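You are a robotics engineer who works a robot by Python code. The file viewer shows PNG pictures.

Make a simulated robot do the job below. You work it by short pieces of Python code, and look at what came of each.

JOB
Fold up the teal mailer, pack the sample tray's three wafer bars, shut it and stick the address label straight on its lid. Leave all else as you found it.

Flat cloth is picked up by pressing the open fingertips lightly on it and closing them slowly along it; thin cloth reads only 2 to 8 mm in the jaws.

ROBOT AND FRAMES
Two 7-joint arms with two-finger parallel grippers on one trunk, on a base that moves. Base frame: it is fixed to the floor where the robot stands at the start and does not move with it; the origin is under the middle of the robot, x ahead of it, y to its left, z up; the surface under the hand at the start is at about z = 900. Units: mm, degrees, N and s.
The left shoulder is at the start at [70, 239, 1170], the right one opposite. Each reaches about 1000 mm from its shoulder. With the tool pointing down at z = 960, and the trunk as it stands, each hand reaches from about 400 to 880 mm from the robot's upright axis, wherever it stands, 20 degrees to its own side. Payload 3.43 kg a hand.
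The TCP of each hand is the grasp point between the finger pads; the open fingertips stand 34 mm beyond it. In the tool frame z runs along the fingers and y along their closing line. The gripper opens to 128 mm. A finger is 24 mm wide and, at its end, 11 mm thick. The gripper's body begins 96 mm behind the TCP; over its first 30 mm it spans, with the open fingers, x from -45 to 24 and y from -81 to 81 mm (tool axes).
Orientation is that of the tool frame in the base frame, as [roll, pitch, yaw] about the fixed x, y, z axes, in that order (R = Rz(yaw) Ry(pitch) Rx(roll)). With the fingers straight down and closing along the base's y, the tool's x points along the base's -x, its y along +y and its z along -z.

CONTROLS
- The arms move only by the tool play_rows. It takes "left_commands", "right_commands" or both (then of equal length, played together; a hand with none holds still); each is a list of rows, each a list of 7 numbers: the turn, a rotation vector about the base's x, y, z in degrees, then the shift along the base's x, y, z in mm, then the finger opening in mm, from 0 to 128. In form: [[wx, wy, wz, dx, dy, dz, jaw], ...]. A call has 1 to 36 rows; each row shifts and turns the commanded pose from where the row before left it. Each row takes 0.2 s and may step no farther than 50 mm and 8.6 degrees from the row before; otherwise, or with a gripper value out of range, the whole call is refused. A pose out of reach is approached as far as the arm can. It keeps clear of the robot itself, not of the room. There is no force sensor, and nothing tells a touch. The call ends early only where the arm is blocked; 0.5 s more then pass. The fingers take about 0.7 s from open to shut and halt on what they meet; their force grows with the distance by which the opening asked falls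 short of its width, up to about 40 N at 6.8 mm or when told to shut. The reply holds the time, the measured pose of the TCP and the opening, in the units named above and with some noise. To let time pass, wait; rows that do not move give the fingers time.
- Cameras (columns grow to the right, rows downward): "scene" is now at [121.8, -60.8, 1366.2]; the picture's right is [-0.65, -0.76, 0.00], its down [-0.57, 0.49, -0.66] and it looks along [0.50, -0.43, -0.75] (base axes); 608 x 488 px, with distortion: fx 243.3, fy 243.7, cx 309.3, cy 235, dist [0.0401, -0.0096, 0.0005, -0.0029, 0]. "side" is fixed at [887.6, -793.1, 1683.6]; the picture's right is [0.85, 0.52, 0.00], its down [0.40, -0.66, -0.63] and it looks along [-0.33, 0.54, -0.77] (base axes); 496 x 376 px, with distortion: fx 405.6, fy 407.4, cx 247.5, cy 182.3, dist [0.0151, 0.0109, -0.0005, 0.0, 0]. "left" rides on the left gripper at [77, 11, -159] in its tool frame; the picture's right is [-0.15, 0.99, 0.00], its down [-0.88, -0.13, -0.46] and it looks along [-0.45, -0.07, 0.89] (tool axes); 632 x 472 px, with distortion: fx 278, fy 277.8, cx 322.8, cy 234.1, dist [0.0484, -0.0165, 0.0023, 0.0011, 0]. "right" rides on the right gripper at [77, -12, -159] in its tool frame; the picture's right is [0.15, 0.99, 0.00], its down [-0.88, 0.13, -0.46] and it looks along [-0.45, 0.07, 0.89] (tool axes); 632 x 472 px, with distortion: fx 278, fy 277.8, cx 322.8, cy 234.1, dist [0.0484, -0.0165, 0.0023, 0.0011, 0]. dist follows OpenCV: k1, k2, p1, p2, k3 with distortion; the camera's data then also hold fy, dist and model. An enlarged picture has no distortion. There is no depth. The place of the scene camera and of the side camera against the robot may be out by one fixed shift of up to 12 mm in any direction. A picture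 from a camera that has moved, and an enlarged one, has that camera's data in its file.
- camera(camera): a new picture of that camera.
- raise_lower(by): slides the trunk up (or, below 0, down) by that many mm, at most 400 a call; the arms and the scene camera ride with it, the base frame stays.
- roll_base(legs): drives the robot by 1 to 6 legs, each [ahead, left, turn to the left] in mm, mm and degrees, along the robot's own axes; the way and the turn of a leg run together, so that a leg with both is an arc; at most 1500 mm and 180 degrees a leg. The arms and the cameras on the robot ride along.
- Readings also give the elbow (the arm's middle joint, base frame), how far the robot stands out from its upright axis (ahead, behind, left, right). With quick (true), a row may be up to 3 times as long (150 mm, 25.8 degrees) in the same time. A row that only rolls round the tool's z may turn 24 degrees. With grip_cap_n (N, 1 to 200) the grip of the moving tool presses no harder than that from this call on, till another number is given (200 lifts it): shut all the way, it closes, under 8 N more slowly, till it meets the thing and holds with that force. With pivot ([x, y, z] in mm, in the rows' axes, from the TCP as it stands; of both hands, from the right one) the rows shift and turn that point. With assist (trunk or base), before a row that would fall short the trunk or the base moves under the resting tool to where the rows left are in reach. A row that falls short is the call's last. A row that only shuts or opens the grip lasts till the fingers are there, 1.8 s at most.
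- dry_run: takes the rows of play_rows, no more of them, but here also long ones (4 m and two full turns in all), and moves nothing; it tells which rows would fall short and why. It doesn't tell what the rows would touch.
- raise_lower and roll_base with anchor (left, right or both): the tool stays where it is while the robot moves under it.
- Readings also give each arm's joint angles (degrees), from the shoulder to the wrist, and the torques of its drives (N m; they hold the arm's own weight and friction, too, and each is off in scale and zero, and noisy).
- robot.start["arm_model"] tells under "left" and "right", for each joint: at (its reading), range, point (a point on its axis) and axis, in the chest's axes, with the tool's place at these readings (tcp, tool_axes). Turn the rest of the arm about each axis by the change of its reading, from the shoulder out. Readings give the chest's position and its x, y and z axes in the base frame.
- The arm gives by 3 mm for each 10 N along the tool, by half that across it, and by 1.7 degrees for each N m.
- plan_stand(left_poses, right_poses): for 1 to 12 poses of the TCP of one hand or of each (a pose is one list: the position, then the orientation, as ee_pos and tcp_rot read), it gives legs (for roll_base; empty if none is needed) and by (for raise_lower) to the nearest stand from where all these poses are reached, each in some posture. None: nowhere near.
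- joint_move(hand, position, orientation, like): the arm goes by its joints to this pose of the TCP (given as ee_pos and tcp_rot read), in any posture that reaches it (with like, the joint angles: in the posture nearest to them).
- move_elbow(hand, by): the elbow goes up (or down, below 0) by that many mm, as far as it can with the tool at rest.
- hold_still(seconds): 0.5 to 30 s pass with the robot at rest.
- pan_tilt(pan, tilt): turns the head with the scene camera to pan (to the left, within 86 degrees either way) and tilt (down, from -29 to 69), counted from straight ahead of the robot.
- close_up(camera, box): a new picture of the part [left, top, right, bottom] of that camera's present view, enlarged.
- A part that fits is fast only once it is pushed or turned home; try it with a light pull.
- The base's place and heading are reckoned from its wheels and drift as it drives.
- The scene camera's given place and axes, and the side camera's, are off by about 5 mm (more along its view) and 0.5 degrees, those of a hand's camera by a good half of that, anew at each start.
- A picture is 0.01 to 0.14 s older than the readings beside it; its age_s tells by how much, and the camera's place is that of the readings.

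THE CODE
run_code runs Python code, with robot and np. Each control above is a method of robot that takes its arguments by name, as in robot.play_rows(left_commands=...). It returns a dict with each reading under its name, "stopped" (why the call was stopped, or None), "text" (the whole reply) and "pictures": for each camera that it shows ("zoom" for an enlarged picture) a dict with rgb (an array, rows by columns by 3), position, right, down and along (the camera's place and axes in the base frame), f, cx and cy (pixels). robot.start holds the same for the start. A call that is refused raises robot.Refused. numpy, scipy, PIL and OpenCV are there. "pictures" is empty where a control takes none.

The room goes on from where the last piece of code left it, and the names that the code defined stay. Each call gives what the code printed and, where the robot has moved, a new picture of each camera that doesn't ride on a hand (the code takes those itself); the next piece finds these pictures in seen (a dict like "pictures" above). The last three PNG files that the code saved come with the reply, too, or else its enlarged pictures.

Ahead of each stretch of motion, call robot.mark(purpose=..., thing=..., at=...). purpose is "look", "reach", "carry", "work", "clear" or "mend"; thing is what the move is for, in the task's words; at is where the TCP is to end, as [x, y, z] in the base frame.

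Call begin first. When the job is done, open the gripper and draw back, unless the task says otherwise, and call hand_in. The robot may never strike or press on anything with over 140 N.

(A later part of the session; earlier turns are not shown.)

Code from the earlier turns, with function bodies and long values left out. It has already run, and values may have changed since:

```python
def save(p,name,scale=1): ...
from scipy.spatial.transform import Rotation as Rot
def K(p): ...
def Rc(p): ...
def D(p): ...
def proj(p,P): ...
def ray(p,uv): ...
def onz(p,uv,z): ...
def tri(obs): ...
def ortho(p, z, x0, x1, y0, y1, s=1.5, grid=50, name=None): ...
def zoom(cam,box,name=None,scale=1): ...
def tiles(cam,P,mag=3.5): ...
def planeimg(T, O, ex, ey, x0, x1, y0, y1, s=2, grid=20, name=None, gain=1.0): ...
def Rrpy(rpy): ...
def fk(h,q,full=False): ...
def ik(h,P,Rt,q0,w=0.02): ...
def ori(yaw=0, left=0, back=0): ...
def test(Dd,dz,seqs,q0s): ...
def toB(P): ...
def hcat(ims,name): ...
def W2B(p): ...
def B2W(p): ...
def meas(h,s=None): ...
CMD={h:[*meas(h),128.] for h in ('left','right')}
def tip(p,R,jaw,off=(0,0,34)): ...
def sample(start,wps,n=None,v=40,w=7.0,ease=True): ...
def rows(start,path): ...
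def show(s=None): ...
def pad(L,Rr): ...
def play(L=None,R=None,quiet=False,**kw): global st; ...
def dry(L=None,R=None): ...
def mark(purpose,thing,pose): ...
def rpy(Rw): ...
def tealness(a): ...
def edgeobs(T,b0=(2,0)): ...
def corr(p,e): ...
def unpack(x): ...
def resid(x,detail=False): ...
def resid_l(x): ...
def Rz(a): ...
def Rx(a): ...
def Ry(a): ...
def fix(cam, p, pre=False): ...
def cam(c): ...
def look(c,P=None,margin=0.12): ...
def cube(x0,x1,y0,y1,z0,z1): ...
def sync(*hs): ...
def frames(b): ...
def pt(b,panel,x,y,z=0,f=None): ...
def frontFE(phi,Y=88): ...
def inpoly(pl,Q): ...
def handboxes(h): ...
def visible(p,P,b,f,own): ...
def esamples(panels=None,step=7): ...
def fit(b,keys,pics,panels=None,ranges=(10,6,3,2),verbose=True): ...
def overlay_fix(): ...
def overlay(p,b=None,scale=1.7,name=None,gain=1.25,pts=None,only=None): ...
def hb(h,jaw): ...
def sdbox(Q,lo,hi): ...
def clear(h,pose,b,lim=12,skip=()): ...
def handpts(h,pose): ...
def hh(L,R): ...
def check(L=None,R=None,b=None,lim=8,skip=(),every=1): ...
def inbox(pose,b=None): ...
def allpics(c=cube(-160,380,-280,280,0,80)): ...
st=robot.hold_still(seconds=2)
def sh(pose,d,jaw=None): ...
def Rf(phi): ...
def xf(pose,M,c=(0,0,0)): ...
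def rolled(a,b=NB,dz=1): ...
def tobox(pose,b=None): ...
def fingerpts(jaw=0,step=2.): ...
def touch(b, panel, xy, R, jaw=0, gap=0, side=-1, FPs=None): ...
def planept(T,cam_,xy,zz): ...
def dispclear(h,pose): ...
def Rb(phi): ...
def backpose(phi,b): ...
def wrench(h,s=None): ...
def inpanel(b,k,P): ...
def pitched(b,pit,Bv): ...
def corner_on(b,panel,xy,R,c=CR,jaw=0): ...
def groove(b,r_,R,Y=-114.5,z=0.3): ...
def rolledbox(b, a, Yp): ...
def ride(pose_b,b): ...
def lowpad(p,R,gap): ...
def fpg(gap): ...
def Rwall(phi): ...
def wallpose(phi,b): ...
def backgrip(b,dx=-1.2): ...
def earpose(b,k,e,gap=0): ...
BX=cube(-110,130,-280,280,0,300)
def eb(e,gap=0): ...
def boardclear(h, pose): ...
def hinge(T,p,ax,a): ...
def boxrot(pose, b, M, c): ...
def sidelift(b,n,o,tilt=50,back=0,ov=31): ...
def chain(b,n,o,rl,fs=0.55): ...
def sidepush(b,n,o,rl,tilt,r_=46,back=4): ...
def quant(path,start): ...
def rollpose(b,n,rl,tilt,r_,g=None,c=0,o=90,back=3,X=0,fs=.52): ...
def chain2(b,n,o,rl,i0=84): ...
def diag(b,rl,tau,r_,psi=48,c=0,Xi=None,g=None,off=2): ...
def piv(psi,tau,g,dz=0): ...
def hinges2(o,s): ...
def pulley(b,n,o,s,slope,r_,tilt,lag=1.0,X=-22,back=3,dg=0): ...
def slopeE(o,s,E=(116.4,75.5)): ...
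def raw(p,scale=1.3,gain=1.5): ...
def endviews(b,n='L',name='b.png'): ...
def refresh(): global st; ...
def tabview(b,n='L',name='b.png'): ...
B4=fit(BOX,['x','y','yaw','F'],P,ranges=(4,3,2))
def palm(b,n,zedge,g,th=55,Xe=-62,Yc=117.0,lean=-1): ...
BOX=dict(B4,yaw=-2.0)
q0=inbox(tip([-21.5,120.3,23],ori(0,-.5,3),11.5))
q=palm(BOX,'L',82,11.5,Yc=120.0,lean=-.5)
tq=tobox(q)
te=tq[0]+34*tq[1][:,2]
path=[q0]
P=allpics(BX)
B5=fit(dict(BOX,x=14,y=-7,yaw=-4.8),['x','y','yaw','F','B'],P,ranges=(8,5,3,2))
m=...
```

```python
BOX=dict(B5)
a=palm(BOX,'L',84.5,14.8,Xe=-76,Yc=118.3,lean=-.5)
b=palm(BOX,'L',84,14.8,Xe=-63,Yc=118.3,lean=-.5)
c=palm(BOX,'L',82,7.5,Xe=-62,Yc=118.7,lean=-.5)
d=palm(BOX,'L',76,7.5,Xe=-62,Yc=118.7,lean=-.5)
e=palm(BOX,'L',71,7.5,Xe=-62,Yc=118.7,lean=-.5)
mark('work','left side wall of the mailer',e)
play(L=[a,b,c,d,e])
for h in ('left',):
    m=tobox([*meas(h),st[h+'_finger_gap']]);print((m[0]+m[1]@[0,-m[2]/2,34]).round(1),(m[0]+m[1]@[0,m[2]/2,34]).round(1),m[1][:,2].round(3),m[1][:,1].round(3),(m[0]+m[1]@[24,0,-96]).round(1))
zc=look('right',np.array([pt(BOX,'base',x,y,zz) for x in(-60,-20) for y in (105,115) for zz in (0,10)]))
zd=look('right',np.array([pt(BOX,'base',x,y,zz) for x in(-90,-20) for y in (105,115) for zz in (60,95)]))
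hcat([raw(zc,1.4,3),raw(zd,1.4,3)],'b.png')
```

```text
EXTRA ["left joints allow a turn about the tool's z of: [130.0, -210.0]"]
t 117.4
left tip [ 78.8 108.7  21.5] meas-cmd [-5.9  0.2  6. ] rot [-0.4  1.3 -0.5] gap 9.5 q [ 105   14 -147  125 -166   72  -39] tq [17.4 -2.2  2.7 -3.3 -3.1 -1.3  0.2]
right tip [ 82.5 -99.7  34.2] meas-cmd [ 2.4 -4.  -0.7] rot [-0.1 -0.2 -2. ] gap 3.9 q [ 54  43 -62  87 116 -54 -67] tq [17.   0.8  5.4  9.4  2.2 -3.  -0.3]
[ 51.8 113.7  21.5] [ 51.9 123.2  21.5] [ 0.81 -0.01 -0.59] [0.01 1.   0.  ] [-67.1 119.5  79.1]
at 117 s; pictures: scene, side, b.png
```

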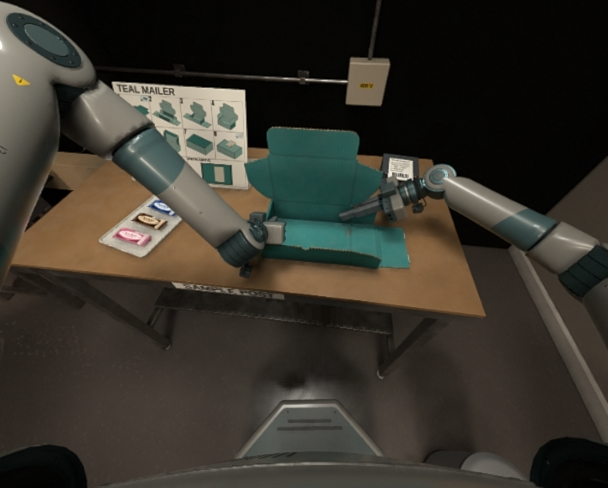

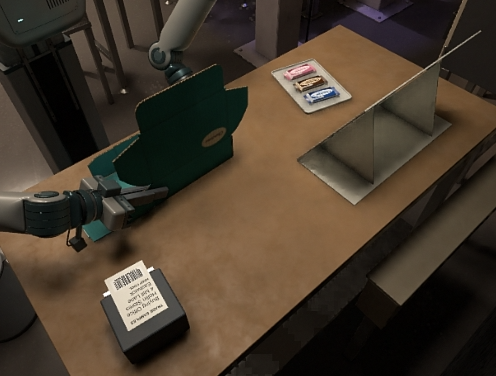

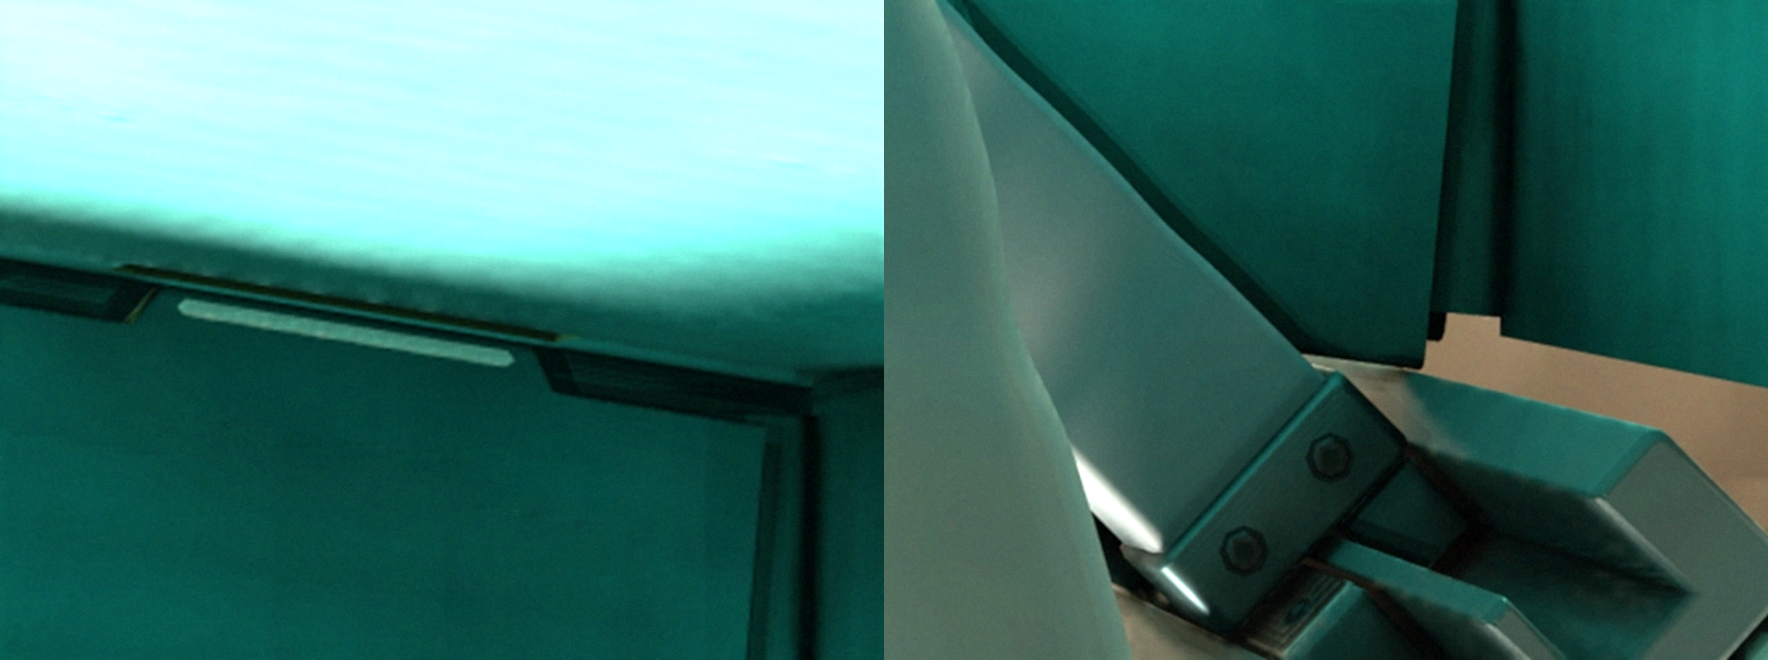

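```python
refresh();show()
P=allpics(BX)
B6=fit(dict(BOX,x=20,y=-7,yaw=-5.8),['x','y','yaw','F','B'],P,ranges=(8,5,3,2))
for h in ('left','right'):
    m=tobox([*meas(h),st[h+'_finger_gap']],B6);print((m[0]+m[1]@[0,-m[2]/2,34]).round(1),(m[0]+m[1]@[0,m[2]/2,34]).round(1),m[1][:,2].round(3),m[1][:,1].round(3),(m[0]+m[1]@[24,0,-96]).round(1))
hcat([overlay(P[0],B6,1.3),overlay(P[2],B6,1.3)],'a.png')
zd=look('right',np.array([pt(B6,'base',x,y,zz) for x in(-90,-60) for y in (105,115) for zz in (68,92)]))
ze=look('left',np.array([pt(B6,'base',x,y,zz) for x in(-90,-60) for y in (95,130) for zz in (55,85)]))
hcat([overlay(zd,B6,1.4,gain=3),overlay(ze,B6,1.4,gain=3)],'b.png')
```

```text
left tip [ 78.8 108.6  21.5] meas-cmd [-5.9  0.2  6. ] rot [-0.4  1.3 -0.6] gap 9.5 q [ 105   14 -147  125 -166   72  -39] tq [18.  -2.6  3.1 -3.4 -1.8 -1.2  0.3]
right tip [ 82.5 -99.7  34.2] meas-cmd [ 2.4 -4.  -0.7] rot [-0.1 -0.2 -2. ] gap 3.9 q [ 54  43 -62  87 116 -54 -67] tq [17.4  0.1  5.8  9.6  2.1 -2.9 -0.3]
{'x': (21.7, 0.3), 'y': (-5.1, 0.2), 'yaw': (-6.6, 0.1), 'F': (81.7, 0.3), 'B': (90.5, 0.1)} n [13, 117, 184, 44] med 0.5
[ 43.7 114.8  21.5] [ 43.6 124.3  21.5] [ 0.81  0.01 -0.59] [-0.02  1.    0.  ] [-75.3 117.6  79.1]
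[ 73.2 -86.9  34.2] [ 69.3 -87.   34.1] [-0.03  0.87 -0.5 ] [-1.   -0.04 -0.02] [  75.8 -211.6   78.1]
at 118 s; pictures: scene, side, a.png, b.png
```

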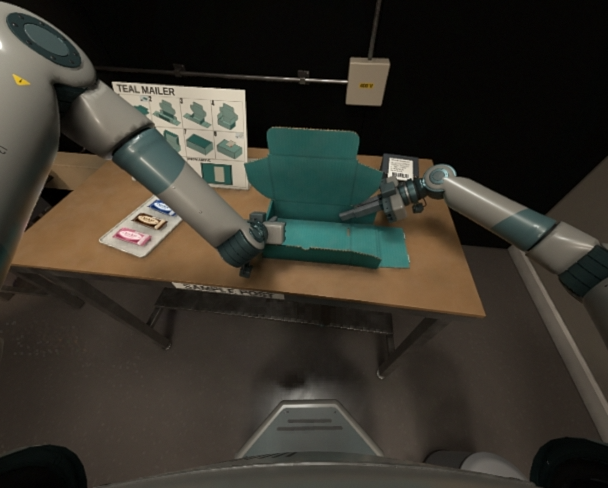

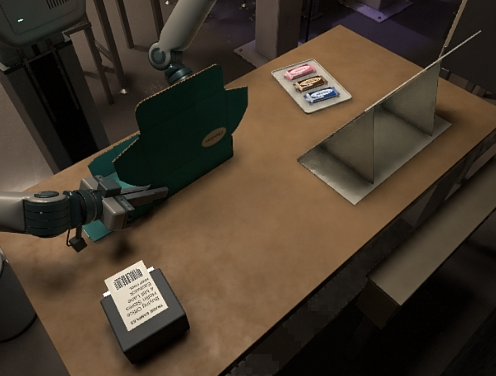

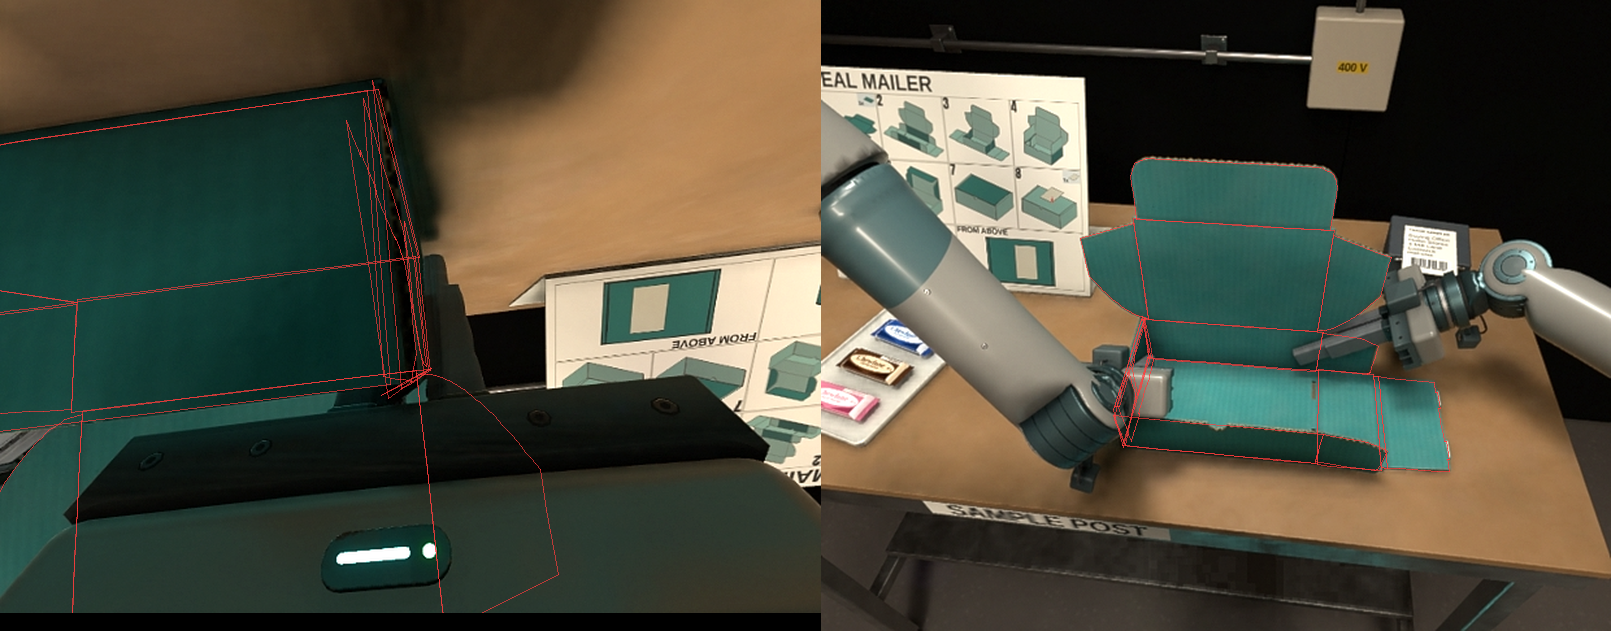

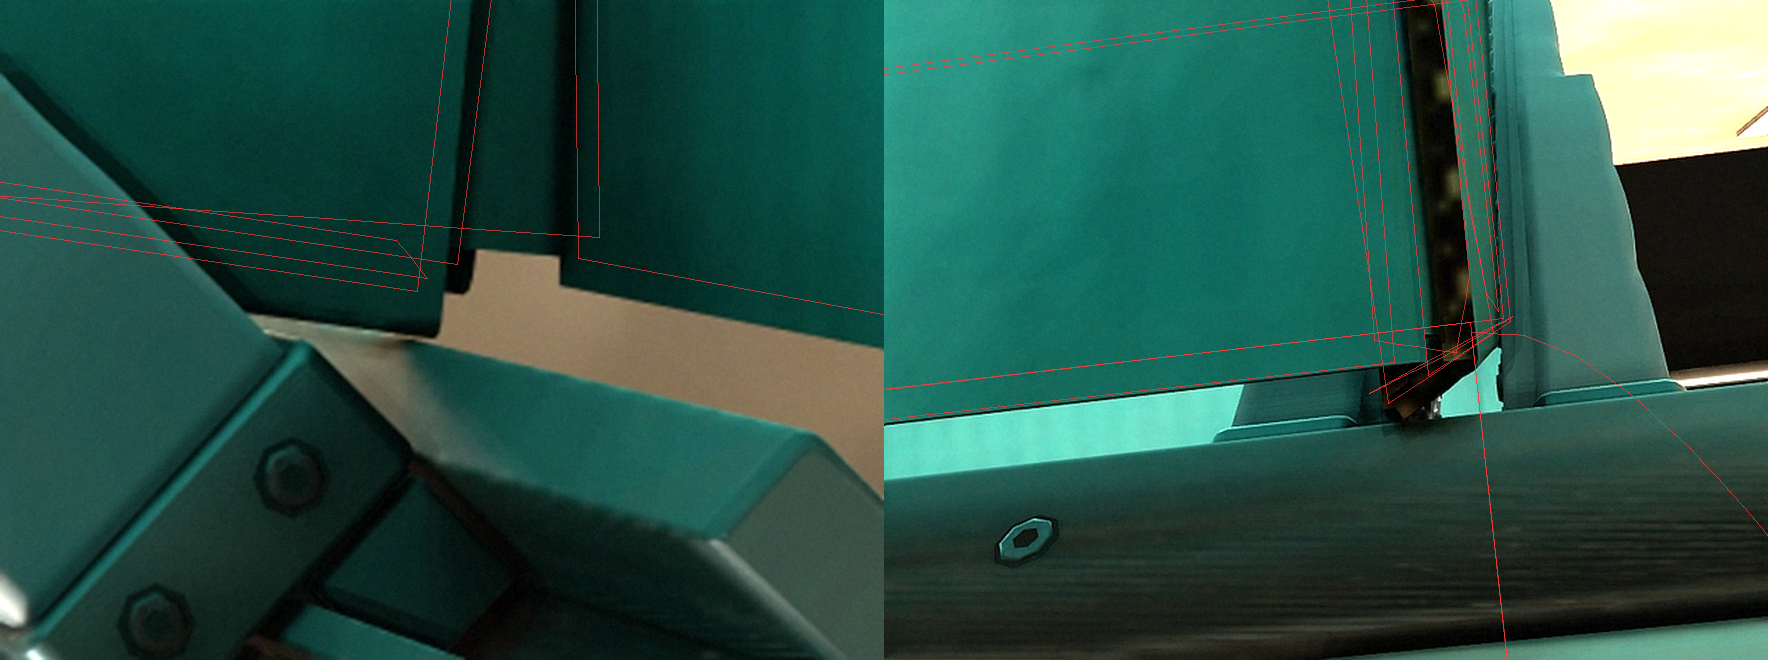

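```python
BOX=dict(B6,B=83,F=82,eBR=19,eFR=-3.5,oL=90,sL=70,iL=110,x=21.7,yaw=-5.8)
BOX['x']=21.7+118*np.radians(0.8);BOX['y']=-5.1
mL=meas('left');mR=meas('right')
Lrel=[mL[0]+np.array([1.2,0.3,2-5]),Rot.from_rotvec([0,0,0]).as_matrix()@mL[1],4.3]
Lrel[1]=Rz(-5.8)@Rx(.5)@ori(0,0,54.5)
print(Rot.from_matrix(Lrel[1]@mL[1].T).as_rotvec(degrees=True))
Rrel=[mR[0]+np.array([0,-1.5,-.8]),mR[1],12.]
r1=[Rrel[0]+Rz(-5.8)@[5,-6,1],mR[1],30.]
r2=[Rrel[0]+Rz(-5.8)@[6,-60,10],mR[1],30.]
r3=inbox(tip([88,-203,46],ori(75,-58,-3),22))
r4=inbox(tip([100,-205,38],ori(35,-50,-10),6))
E=[earpose(BOX,'eBR',e,g) for e,g in [(10,10),(19,2),(35,0),(55,0),(75,0),(95,0),(115,0),(135,0),(150,0),(165,0)]]
for q in [r1,r2,r3,r4]+E:
    t=tobox(q);print((t[0]+34*t[1][:,2]).round(1),t[1][:,2].round(2),clear('right',q,BOX,10,skip=('eBR',) if q in [] else ()) if False else clear('right',q,BOX,10),hh(Lrel,q))
```

```text
[ 0.42 -0.85 -0.17]
[ 73.6 -95.6  34.4] [-0.02  0.87 -0.5 ] {'B': (3.9, 'f-'), 'eBR': (1.9, 'F+')} 183.7
[  74.6 -149.6   43.4] [-0.02  0.87 -0.5 ] {'eBR': (-2.8, 'f+')} 225.8
[  88. -203.   46.] [-0.04  0.85 -0.53] {} 277.1
[ 100. -205.   38.] [-0.15  0.76 -0.63] {} 293.3
[  95.1 -167.1   26. ] [-0.19  0.66 -0.73] {} 260.4
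[  80.3 -167.2   27.8] [-0.16  0.65 -0.74] {'eBR': (2.3, 'f+')} 252.6
[  64.9 -165.6   29.7] [-0.11  0.64 -0.76] {'eBR': (-6.2, 'f+')} 243.7
[  47.9 -157.8   31.8] [-0.05  0.62 -0.78] {'eBR': (-3.6, 'f-')} 229.3
[  35.1 -142.4   33.4] [ 0.02  0.59 -0.81] {} 210.2
[  29.3 -123.3   34.1] [ 0.08  0.54 -0.84] {} 190.8
[  29.  -108.1   34.1] [ 0.15  0.5  -0.85] {} 177.6
[ 34.4 -91.9  33.5] [ 0.22  0.45 -0.87] {} 154.3
[ 42.8 -80.7  32.4] [ 0.27  0.42 -0.87] {} 137.8
[ 54.6 -72.   31. ] [ 0.27  0.42 -0.87] {} 132.7
at 118 s; pictures: none, as the robot has not moved
```

```python
r1=[Rrel[0]+Rz(-5.8)@[0,-6,1],mR[1],42.]
r2=[Rrel[0]+Rz(-5.8)@[1,-60,10],mR[1],42.]
r3=inbox(tip([80,-205,48],ori(76,-58,-3),34))
r4=inbox(tip([100,-205,38],ori(35,-50,-10),8))
E=[earpose(BOX,'eBR',e,g) for e,g in [(12,9),(22,1),(35,0),(55,0),(75,0),(95,0),(115,0),(135,0),(152,0),(168,0)]]
pR=[Rrel,r1]+sample(r1,[r2,r3,r4]+E,v=32,w=8)
pR=quant(pR,0);
for q in pR[-16:]: q[2]=0.
print(len(pR),[round(q[2]) for q in pR])
dry(R=pR)
BB=dict(BOX)
check(R=pR,b=BB,lim=6,skip=('eBR',))
```

```text
26 [12, 42, 42, 42, 42, 37, 37, 30, 26, 23, 0, 0, 0, 0, 0, 0, 0, 0, 0, 0, 0, 0, 0, 0, 0, 0]
every row is in reach
0 L {} R {'B': (-6.4, 'f-')} hh 176.6
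1 L {} R {'B': (4.9, 'f-')} hh 173.9
2 L {} R {'B': (5.0, 'f-')} hh 185.9
at 118 s; pictures: scene, side
```

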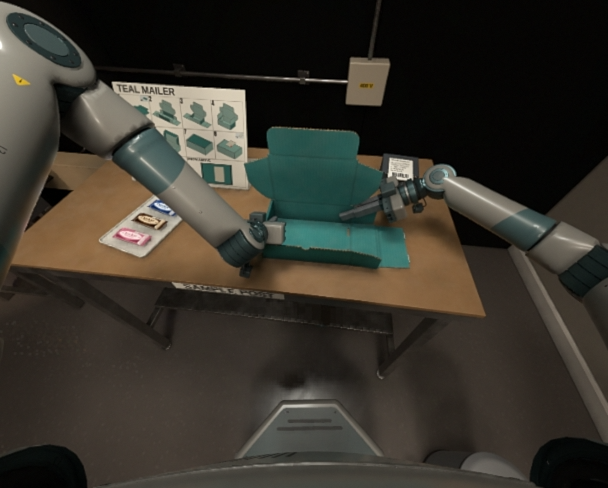

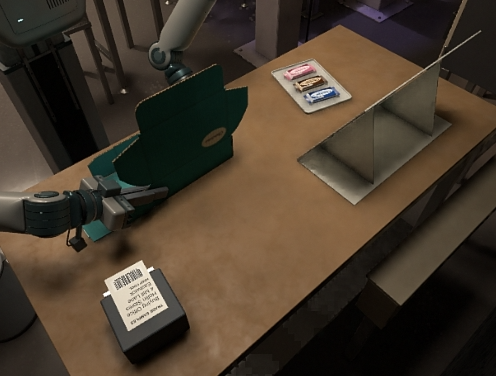

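```python
p=[[Rrel[0],Rrel[1],42.],r1]+sample(r1,[r2,r3,r4,E[0]],v=34,w=8.2)
p=quant(p,0)
for q in p[-4:]: q[2]=0.
print(len(p),[round(q[2]) for q in p]);check(R=p[2:],b=BOX,lim=4)
mark('reach','back right ear of the mailer',p[-1])
play(L=[Lrel],R=p)
P=allpics(BX)
B7=fit(BOX,['x','y','yaw','F','B','eBR'],P,ranges=(10,6,3,2))
hcat([overlay(P[0],B7,1.3),overlay(P[2],B7,1.3)],'a.png')
hcat([overlay(P[1],B7,1.5),overlay(P[3],B7,1.3)],'b.png')
for h in ('left',):
    m=tobox([*meas(h),st[h+'_finger_gap']],B7);print((m[0]+m[1]@[0,-m[2]/2,34]).round(1),(m[0]+m[1]@[0,m[2]/2,34]).round(1),m[1][:,2].round(3),m[1][:,1].round(3),(m[0]+m[1]@[24,0,-96]).round(1))
```

```text
19 [42, 42, 42, 42, 42, 37, 33, 29, 25, 21, 17, 13, 9, 9, 5, 0, 0, 0, 0]
3 L {} R {'eBR': (1.8, 'f+')} hh 260.3
EXTRA ["left joints allow a turn about the tool's z of: [130.0, -210.0]", "right joints allow a turn about the tool's z of: [170.0, -200.0]"]
t 123.1
left tip [ 78.7 105.4  21.5] meas-cmd [-1.3 -4.2  3.1] rot [0.  1.  1.3] gap 8.5 q [ 105   14 -146  125 -164   73  -39] tq [19.2 -0.4  1.7  1.2  0.6 -0.4 -0. ]
right tip [  98.4 -179.3   24.4] meas-cmd [-0.1  1.8 -2.1] rot [0.4 0.1 0. ] gap 0.0 q [ 72  42 -82  74 121 -70  27] tq [24.7  3.6  9.8  0.6  0.8 -0.2  0.1]
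{'x': (27.2, 0.3), 'y': (-8.6, 0.1), 'yaw': (-4.6, 0.1), 'F': (81.3, 0.3), 'B': (90.5, 0.1), 'eBR': (8.4, 0.6)} n [14, 122, 194, 25] med 0.46
[ 42.2 113.6  21.4] [ 42.1 122.1  21.5] [ 0.8   0.01 -0.59] [-0.    1.    0.01] [-76.6 117.1  79.5]
at 123 s; pictures: scene, side, a.png, b.png
```

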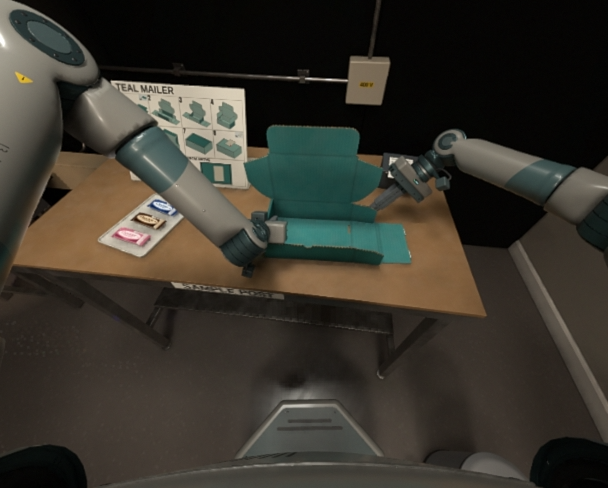

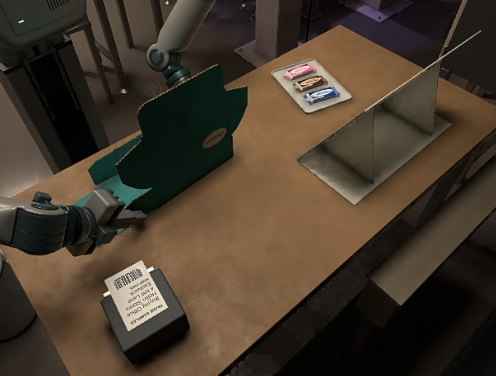

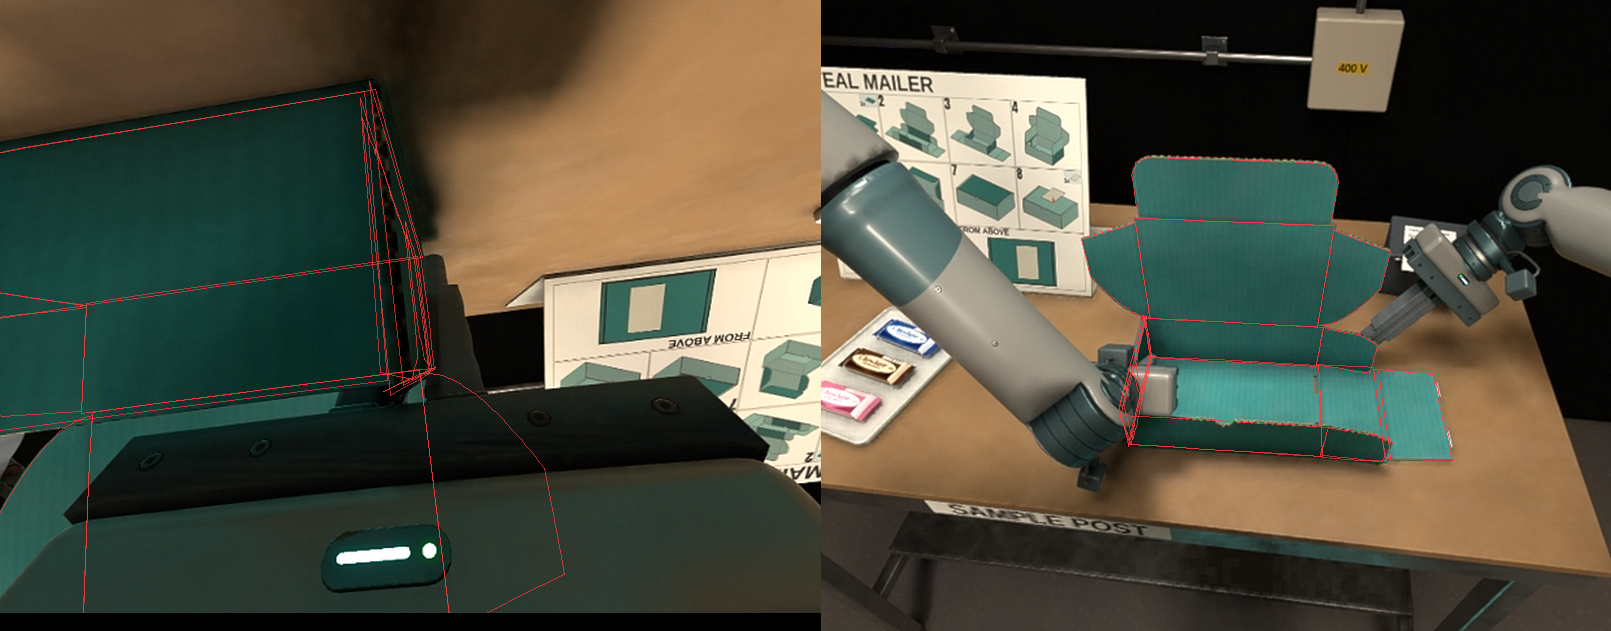

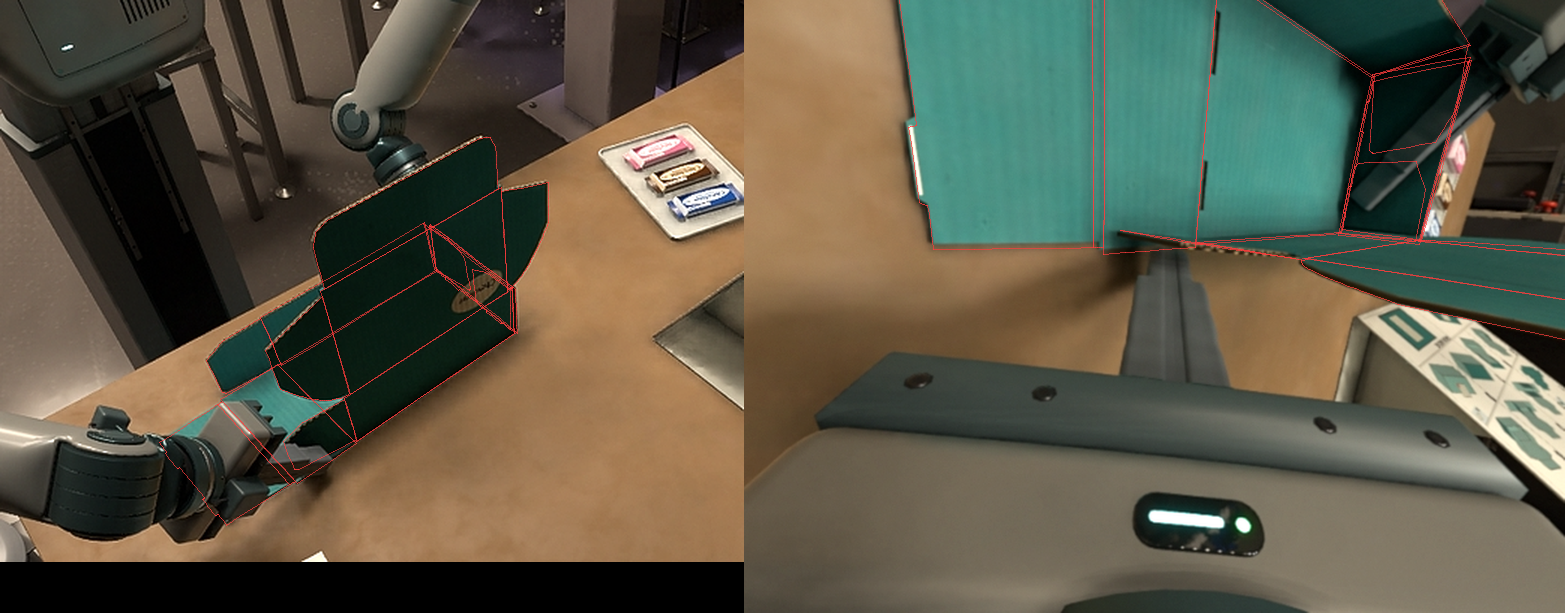

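```python
BOX=dict(B7)
E=[earpose(BOX,'eBR',e,g) for e,g in [(22,0),(35,0),(55,0),(75,0),(95,0),(115,0),(135,0),(152,0),(168,0)]]
u1=earpose(BOX,'eBR',150,0);u1=[u1[0]+[0,0,22],u1[1],0.]
u2=inbox(tip([22,-92,84],ori(0,-25,16),0))
u3=inbox(tip([-20,-100,105],ori(0,-20,16),0))
p=sample(CMD['right'],E,v=24,w=7)+sample(E[-1],[u1,u2,u3],v=30,w=7)
print(len(p));dry(R=p);check(R=p,b=BOX,lim=6,skip=('eBR',))
mark('work','back right ear of the mailer',p[-1])
play(R=p)
P=allpics(BX)
B8=fit(dict(BOX,eBR=86),['x','y','yaw','F','B','eBR'],P,ranges=(10,6,3,2))
hcat([overlay(P[3],B8,1.3),overlay(P[2],B8,1.3)],'a.png')
```

```text
15
every row is in reach
EXTRA ["right joints allow a turn about the tool's z of: [90.0, -280.0]"]
t 126.6
left tip [ 78.5 105.5  21.5] meas-cmd [-1.5 -4.2  3.1] rot [0.  1.  1.4] gap 8.5 q [ 105   14 -146  125 -164   73  -39] tq [19.5  0.5  1.6  1.2  0.4 -0.6 -0.1]
right tip [  -3.4 -103.3  102.9] meas-cmd [-2.4  3.3 -2.1] rot [0.1 0.3 0.1] gap 0.0 q [ 88  44 -91 125  72 -68  89] tq [21.   0.5  9.7 -0.2 -0.1  0.1  0.1]
{'x': (25.5, 0.2), 'y': (-8.3, 0.1), 'yaw': (-4.3, 0.0), 'F': (82.6, 0.2), 'B': (90.1, 0.1), 'eBR': (85.2, 0.3)} n [15, 169, 164, 110] med 0.61
at 127 s; pictures: scene, side, a.png
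```

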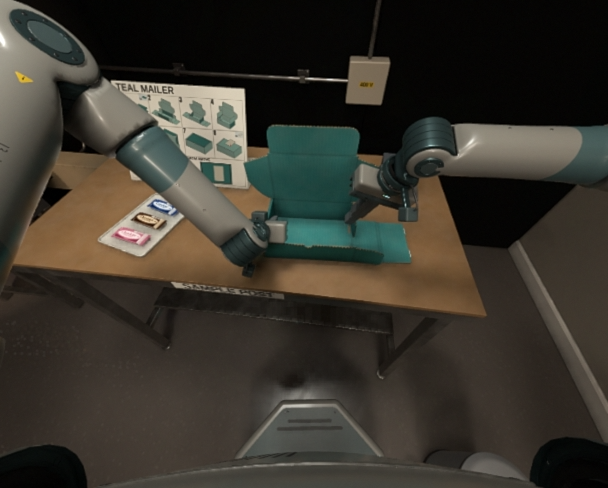

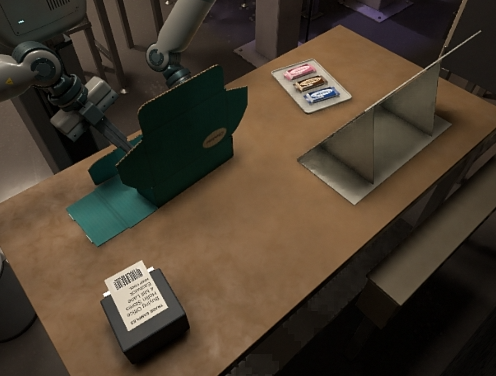

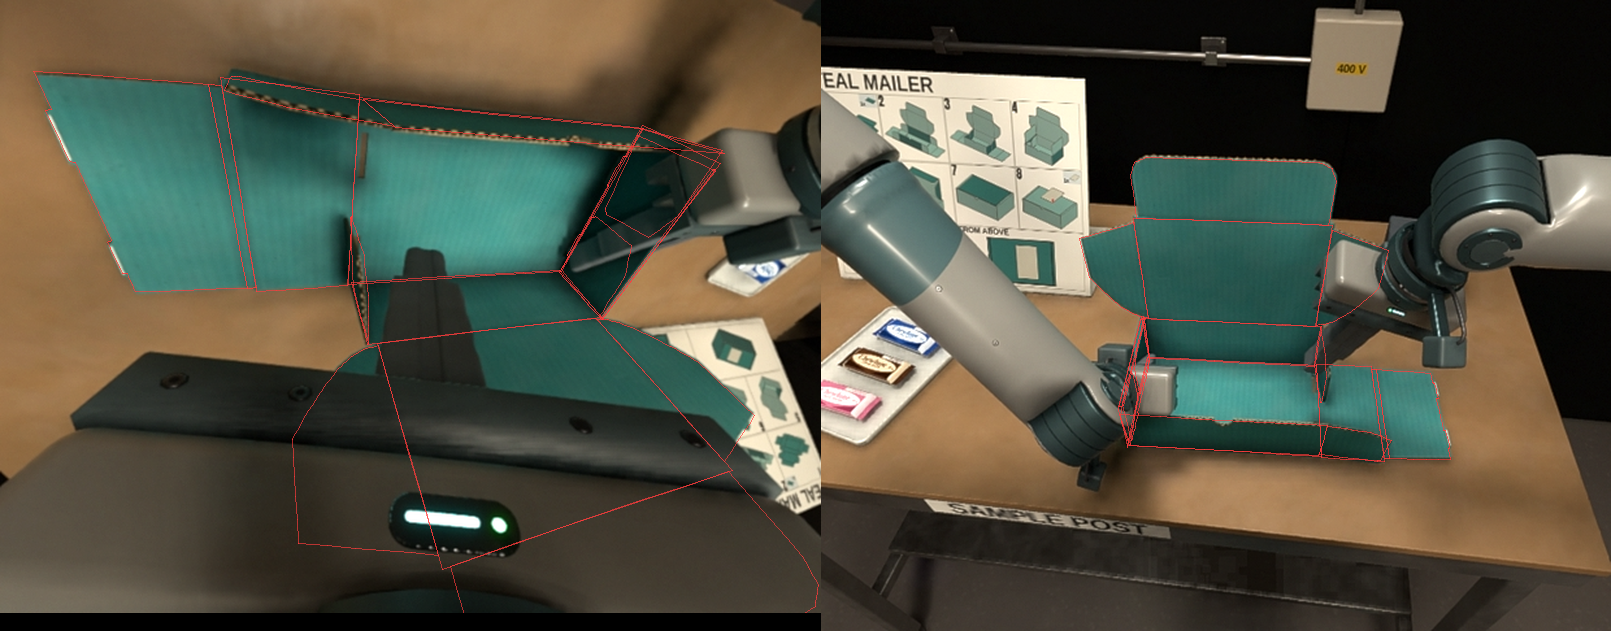

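```python
BOX=dict(B8)
R_=Rz(BOX['yaw'])@ori(0,-45,16)
t=lambda F,g=0:touch(dict(BOX,F=F),'F',(-136.4,28),R_,0,g)
w1=inbox(tip([-72,-68,103],ori(0,-30,17),0));w2=inbox(tip([-108,-15,84],ori(0,-41,16),0))
p=sample(CMD['right'],[w1,w2,t(82,7)],v=30,w=7)+[t(84),t(88),t(91,-1.5)]
print(len(p),[(tobox(q)[0]+34*tobox(q)[1][:,2]).round(0).tolist() for q in p[-4:]]);dry(R=p);check(R=p,b=BOX,lim=6)
print([hh(CMD['left'],q) for q in p])
```

```text
11 [[-104.0, 28.0, 58.0], [-96.0, 28.0, 59.0], [-92.0, 28.0, 61.0], [-88.0, 28.0, 61.0]]
every row is in reach
8 L {} R {'F': (-1.2, 'f-')} hh 24.6
9 L {} R {'F': (-4.3, 'f+')} hh 23.2
10 L {} R {'F': (-6.3, 'f-')} hh 22.4
[139.3, 126.9, 112.3, 94.0, 73.1, 53.2, 34.5, 27.2, 24.6, 23.2, 22.4]
at 127 s; pictures: scene, side
```

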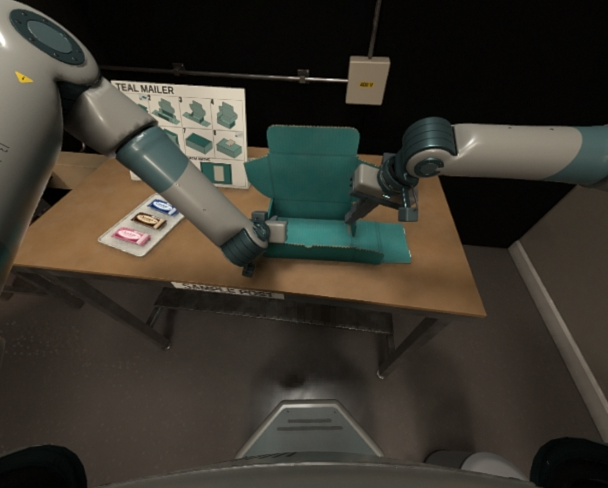

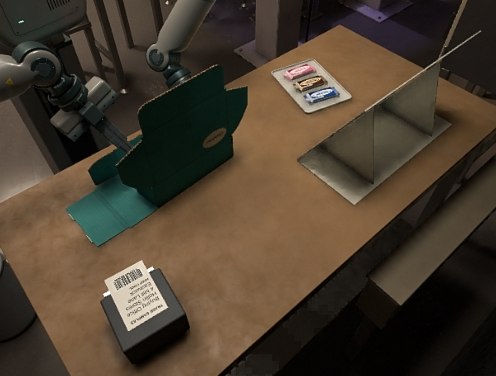

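```python
p[-1]=t(91,-3.5)
mark('work','front wall of the mailer',p[-1])
play(R=p)
P=allpics(BX)
B9=fit(dict(BOX,F=89),['x','y','yaw','F','B'],P,ranges=(8,5,3,2))
def tabs(b,n,cams,name='b.png',gain=2.5):
    s=1 if n=='L' else -1;ims=[]
    for c,xs in cams:
        ims.append(raw(look(c,np.array([pt(b,'base',x,s*y,zz) for x in xs for y in (108,116) for zz in (0,8)])),1.3,gain))
    hcat(ims,name)
hcat([overlay(P[3],B9,1.3),overlay(P[2],B9,1.3)],'a.png')
tabs(B9,'L',[('right',(-55,-25)),('right',(25,55))])
```

```text
EXTRA ["right joints allow a turn about the tool's z of: [130.0, -360.0]"]
t 129.3
left tip [ 81.8 108.6  22.1] meas-cmd [ 1.7 -2.1  3.7] rot [0.4 0.9 3.2] gap 8.5 q [ 105   13 -146  124 -162   74  -39] tq [17.9 -1.6  1.8  4.7  0.4 -1.8 -0.5]
right tip [-63.1  29.4  59.2] meas-cmd [-4.6  3.2 -1.9] rot [0.1 0.9 1. ] gap 0.0 q [ 70  40 -89 130  48 -48 102] tq [23.1  5.8 12.6 -3.1 -2.2  0.   0.1]
{'x': (32.6, 0.3), 'y': (-8.4, 0.1), 'yaw': (-2.3, 0.1), 'F': (85.9, 0.3), 'B': (89.9, 0.1)} n [13, 173, 94, 12] med 0.35
at 129 s; pictures: scene, side, a.png, b.png
```

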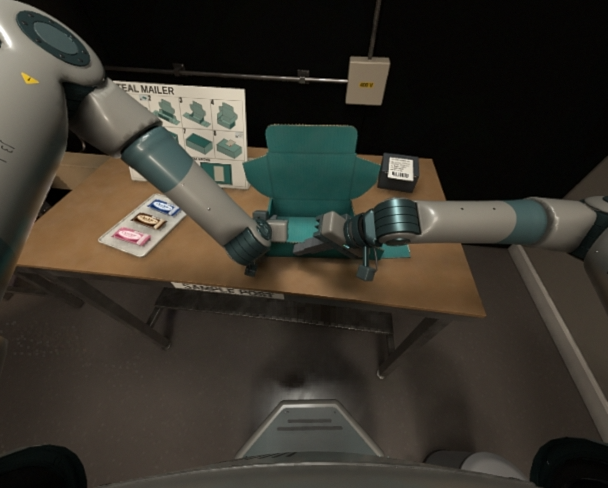

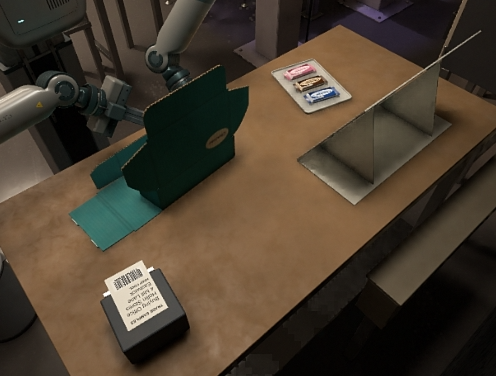

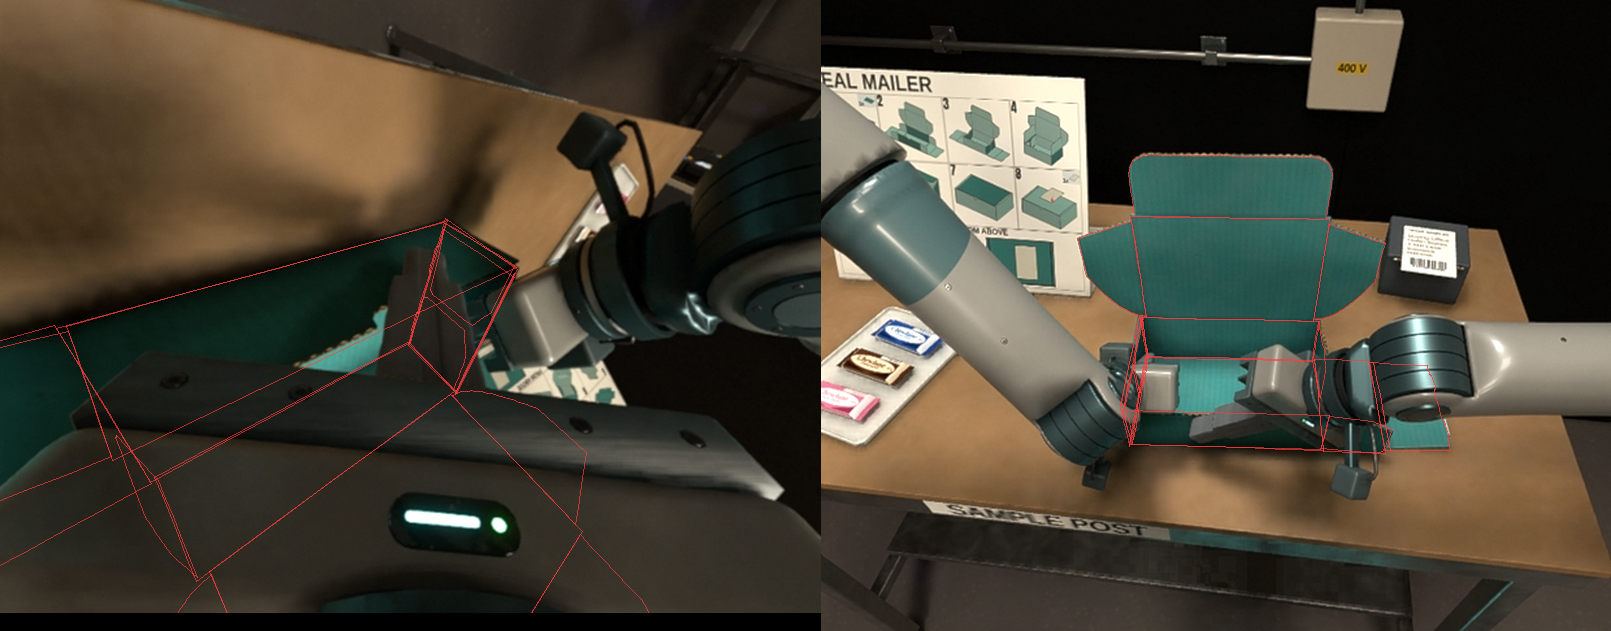

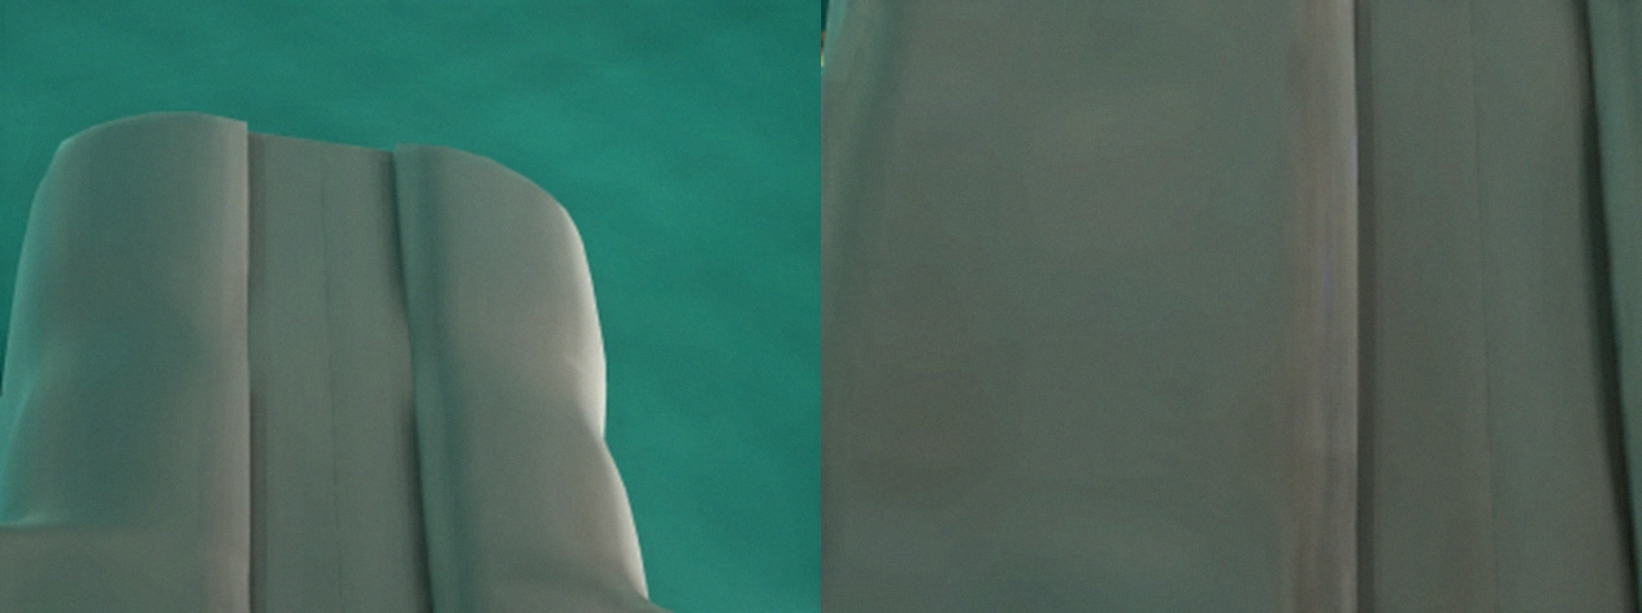

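```python
BOX=dict(B9)
ce=np.array([pt(BOX,'base',x,y,zz) for x in(-82,-70) for y in (104,128) for zz in (68,85)])
z0=look('left',ce)
q=[CMD['left'][0]+[0,0,-6],CMD['left'][1],CMD['left'][2]]
mark('work','left side wall of the mailer',q)
play(L=[[CMD['left'][0]+[0,0,-3],q[1],q[2]],q])
z1=look('left',ce)
hcat([raw(z0,1.3,3),raw(z1,1.3,3)],'a.png')
m=tobox([*meas('left'),st['left_finger_gap']]);print((m[0]+m[1]@[0,-m[2]/2,34]).round(1),(m[0]+m[1]@[24,0,-96]).round(1))
tabs(BOX,'L',[('scene',(-55,55)),('side',(-55,55))])
```

```text
EXTRA ["left joints allow a turn about the tool's z of: [0.0, 0.0]"]
t 130.0
left tip [ 81.8 108.8  22. ] meas-cmd [ 1.8 -2.   9.6] rot [0.5 0.9 3.4] gap 8.5 q [ 105   13 -146  124 -162   74  -39] tq [10.  -2.1 -0.7  6.   1.4 -4.1 -0.5]
right tip [-62.6  29.3  59.7] meas-cmd [-4.3  3.2 -1.4] rot [-0.   0.8  0.7] gap 0.0 q [ 70  40 -89 130  48 -48 102] tq [22.1  4.3 11.9 -2.2 -2.1  0.1  0. ]
[ 44.4 114.9  22. ] [-74.5 118.4  79.8]
at 130 s; pictures: scene, side, a.png, b.png
```

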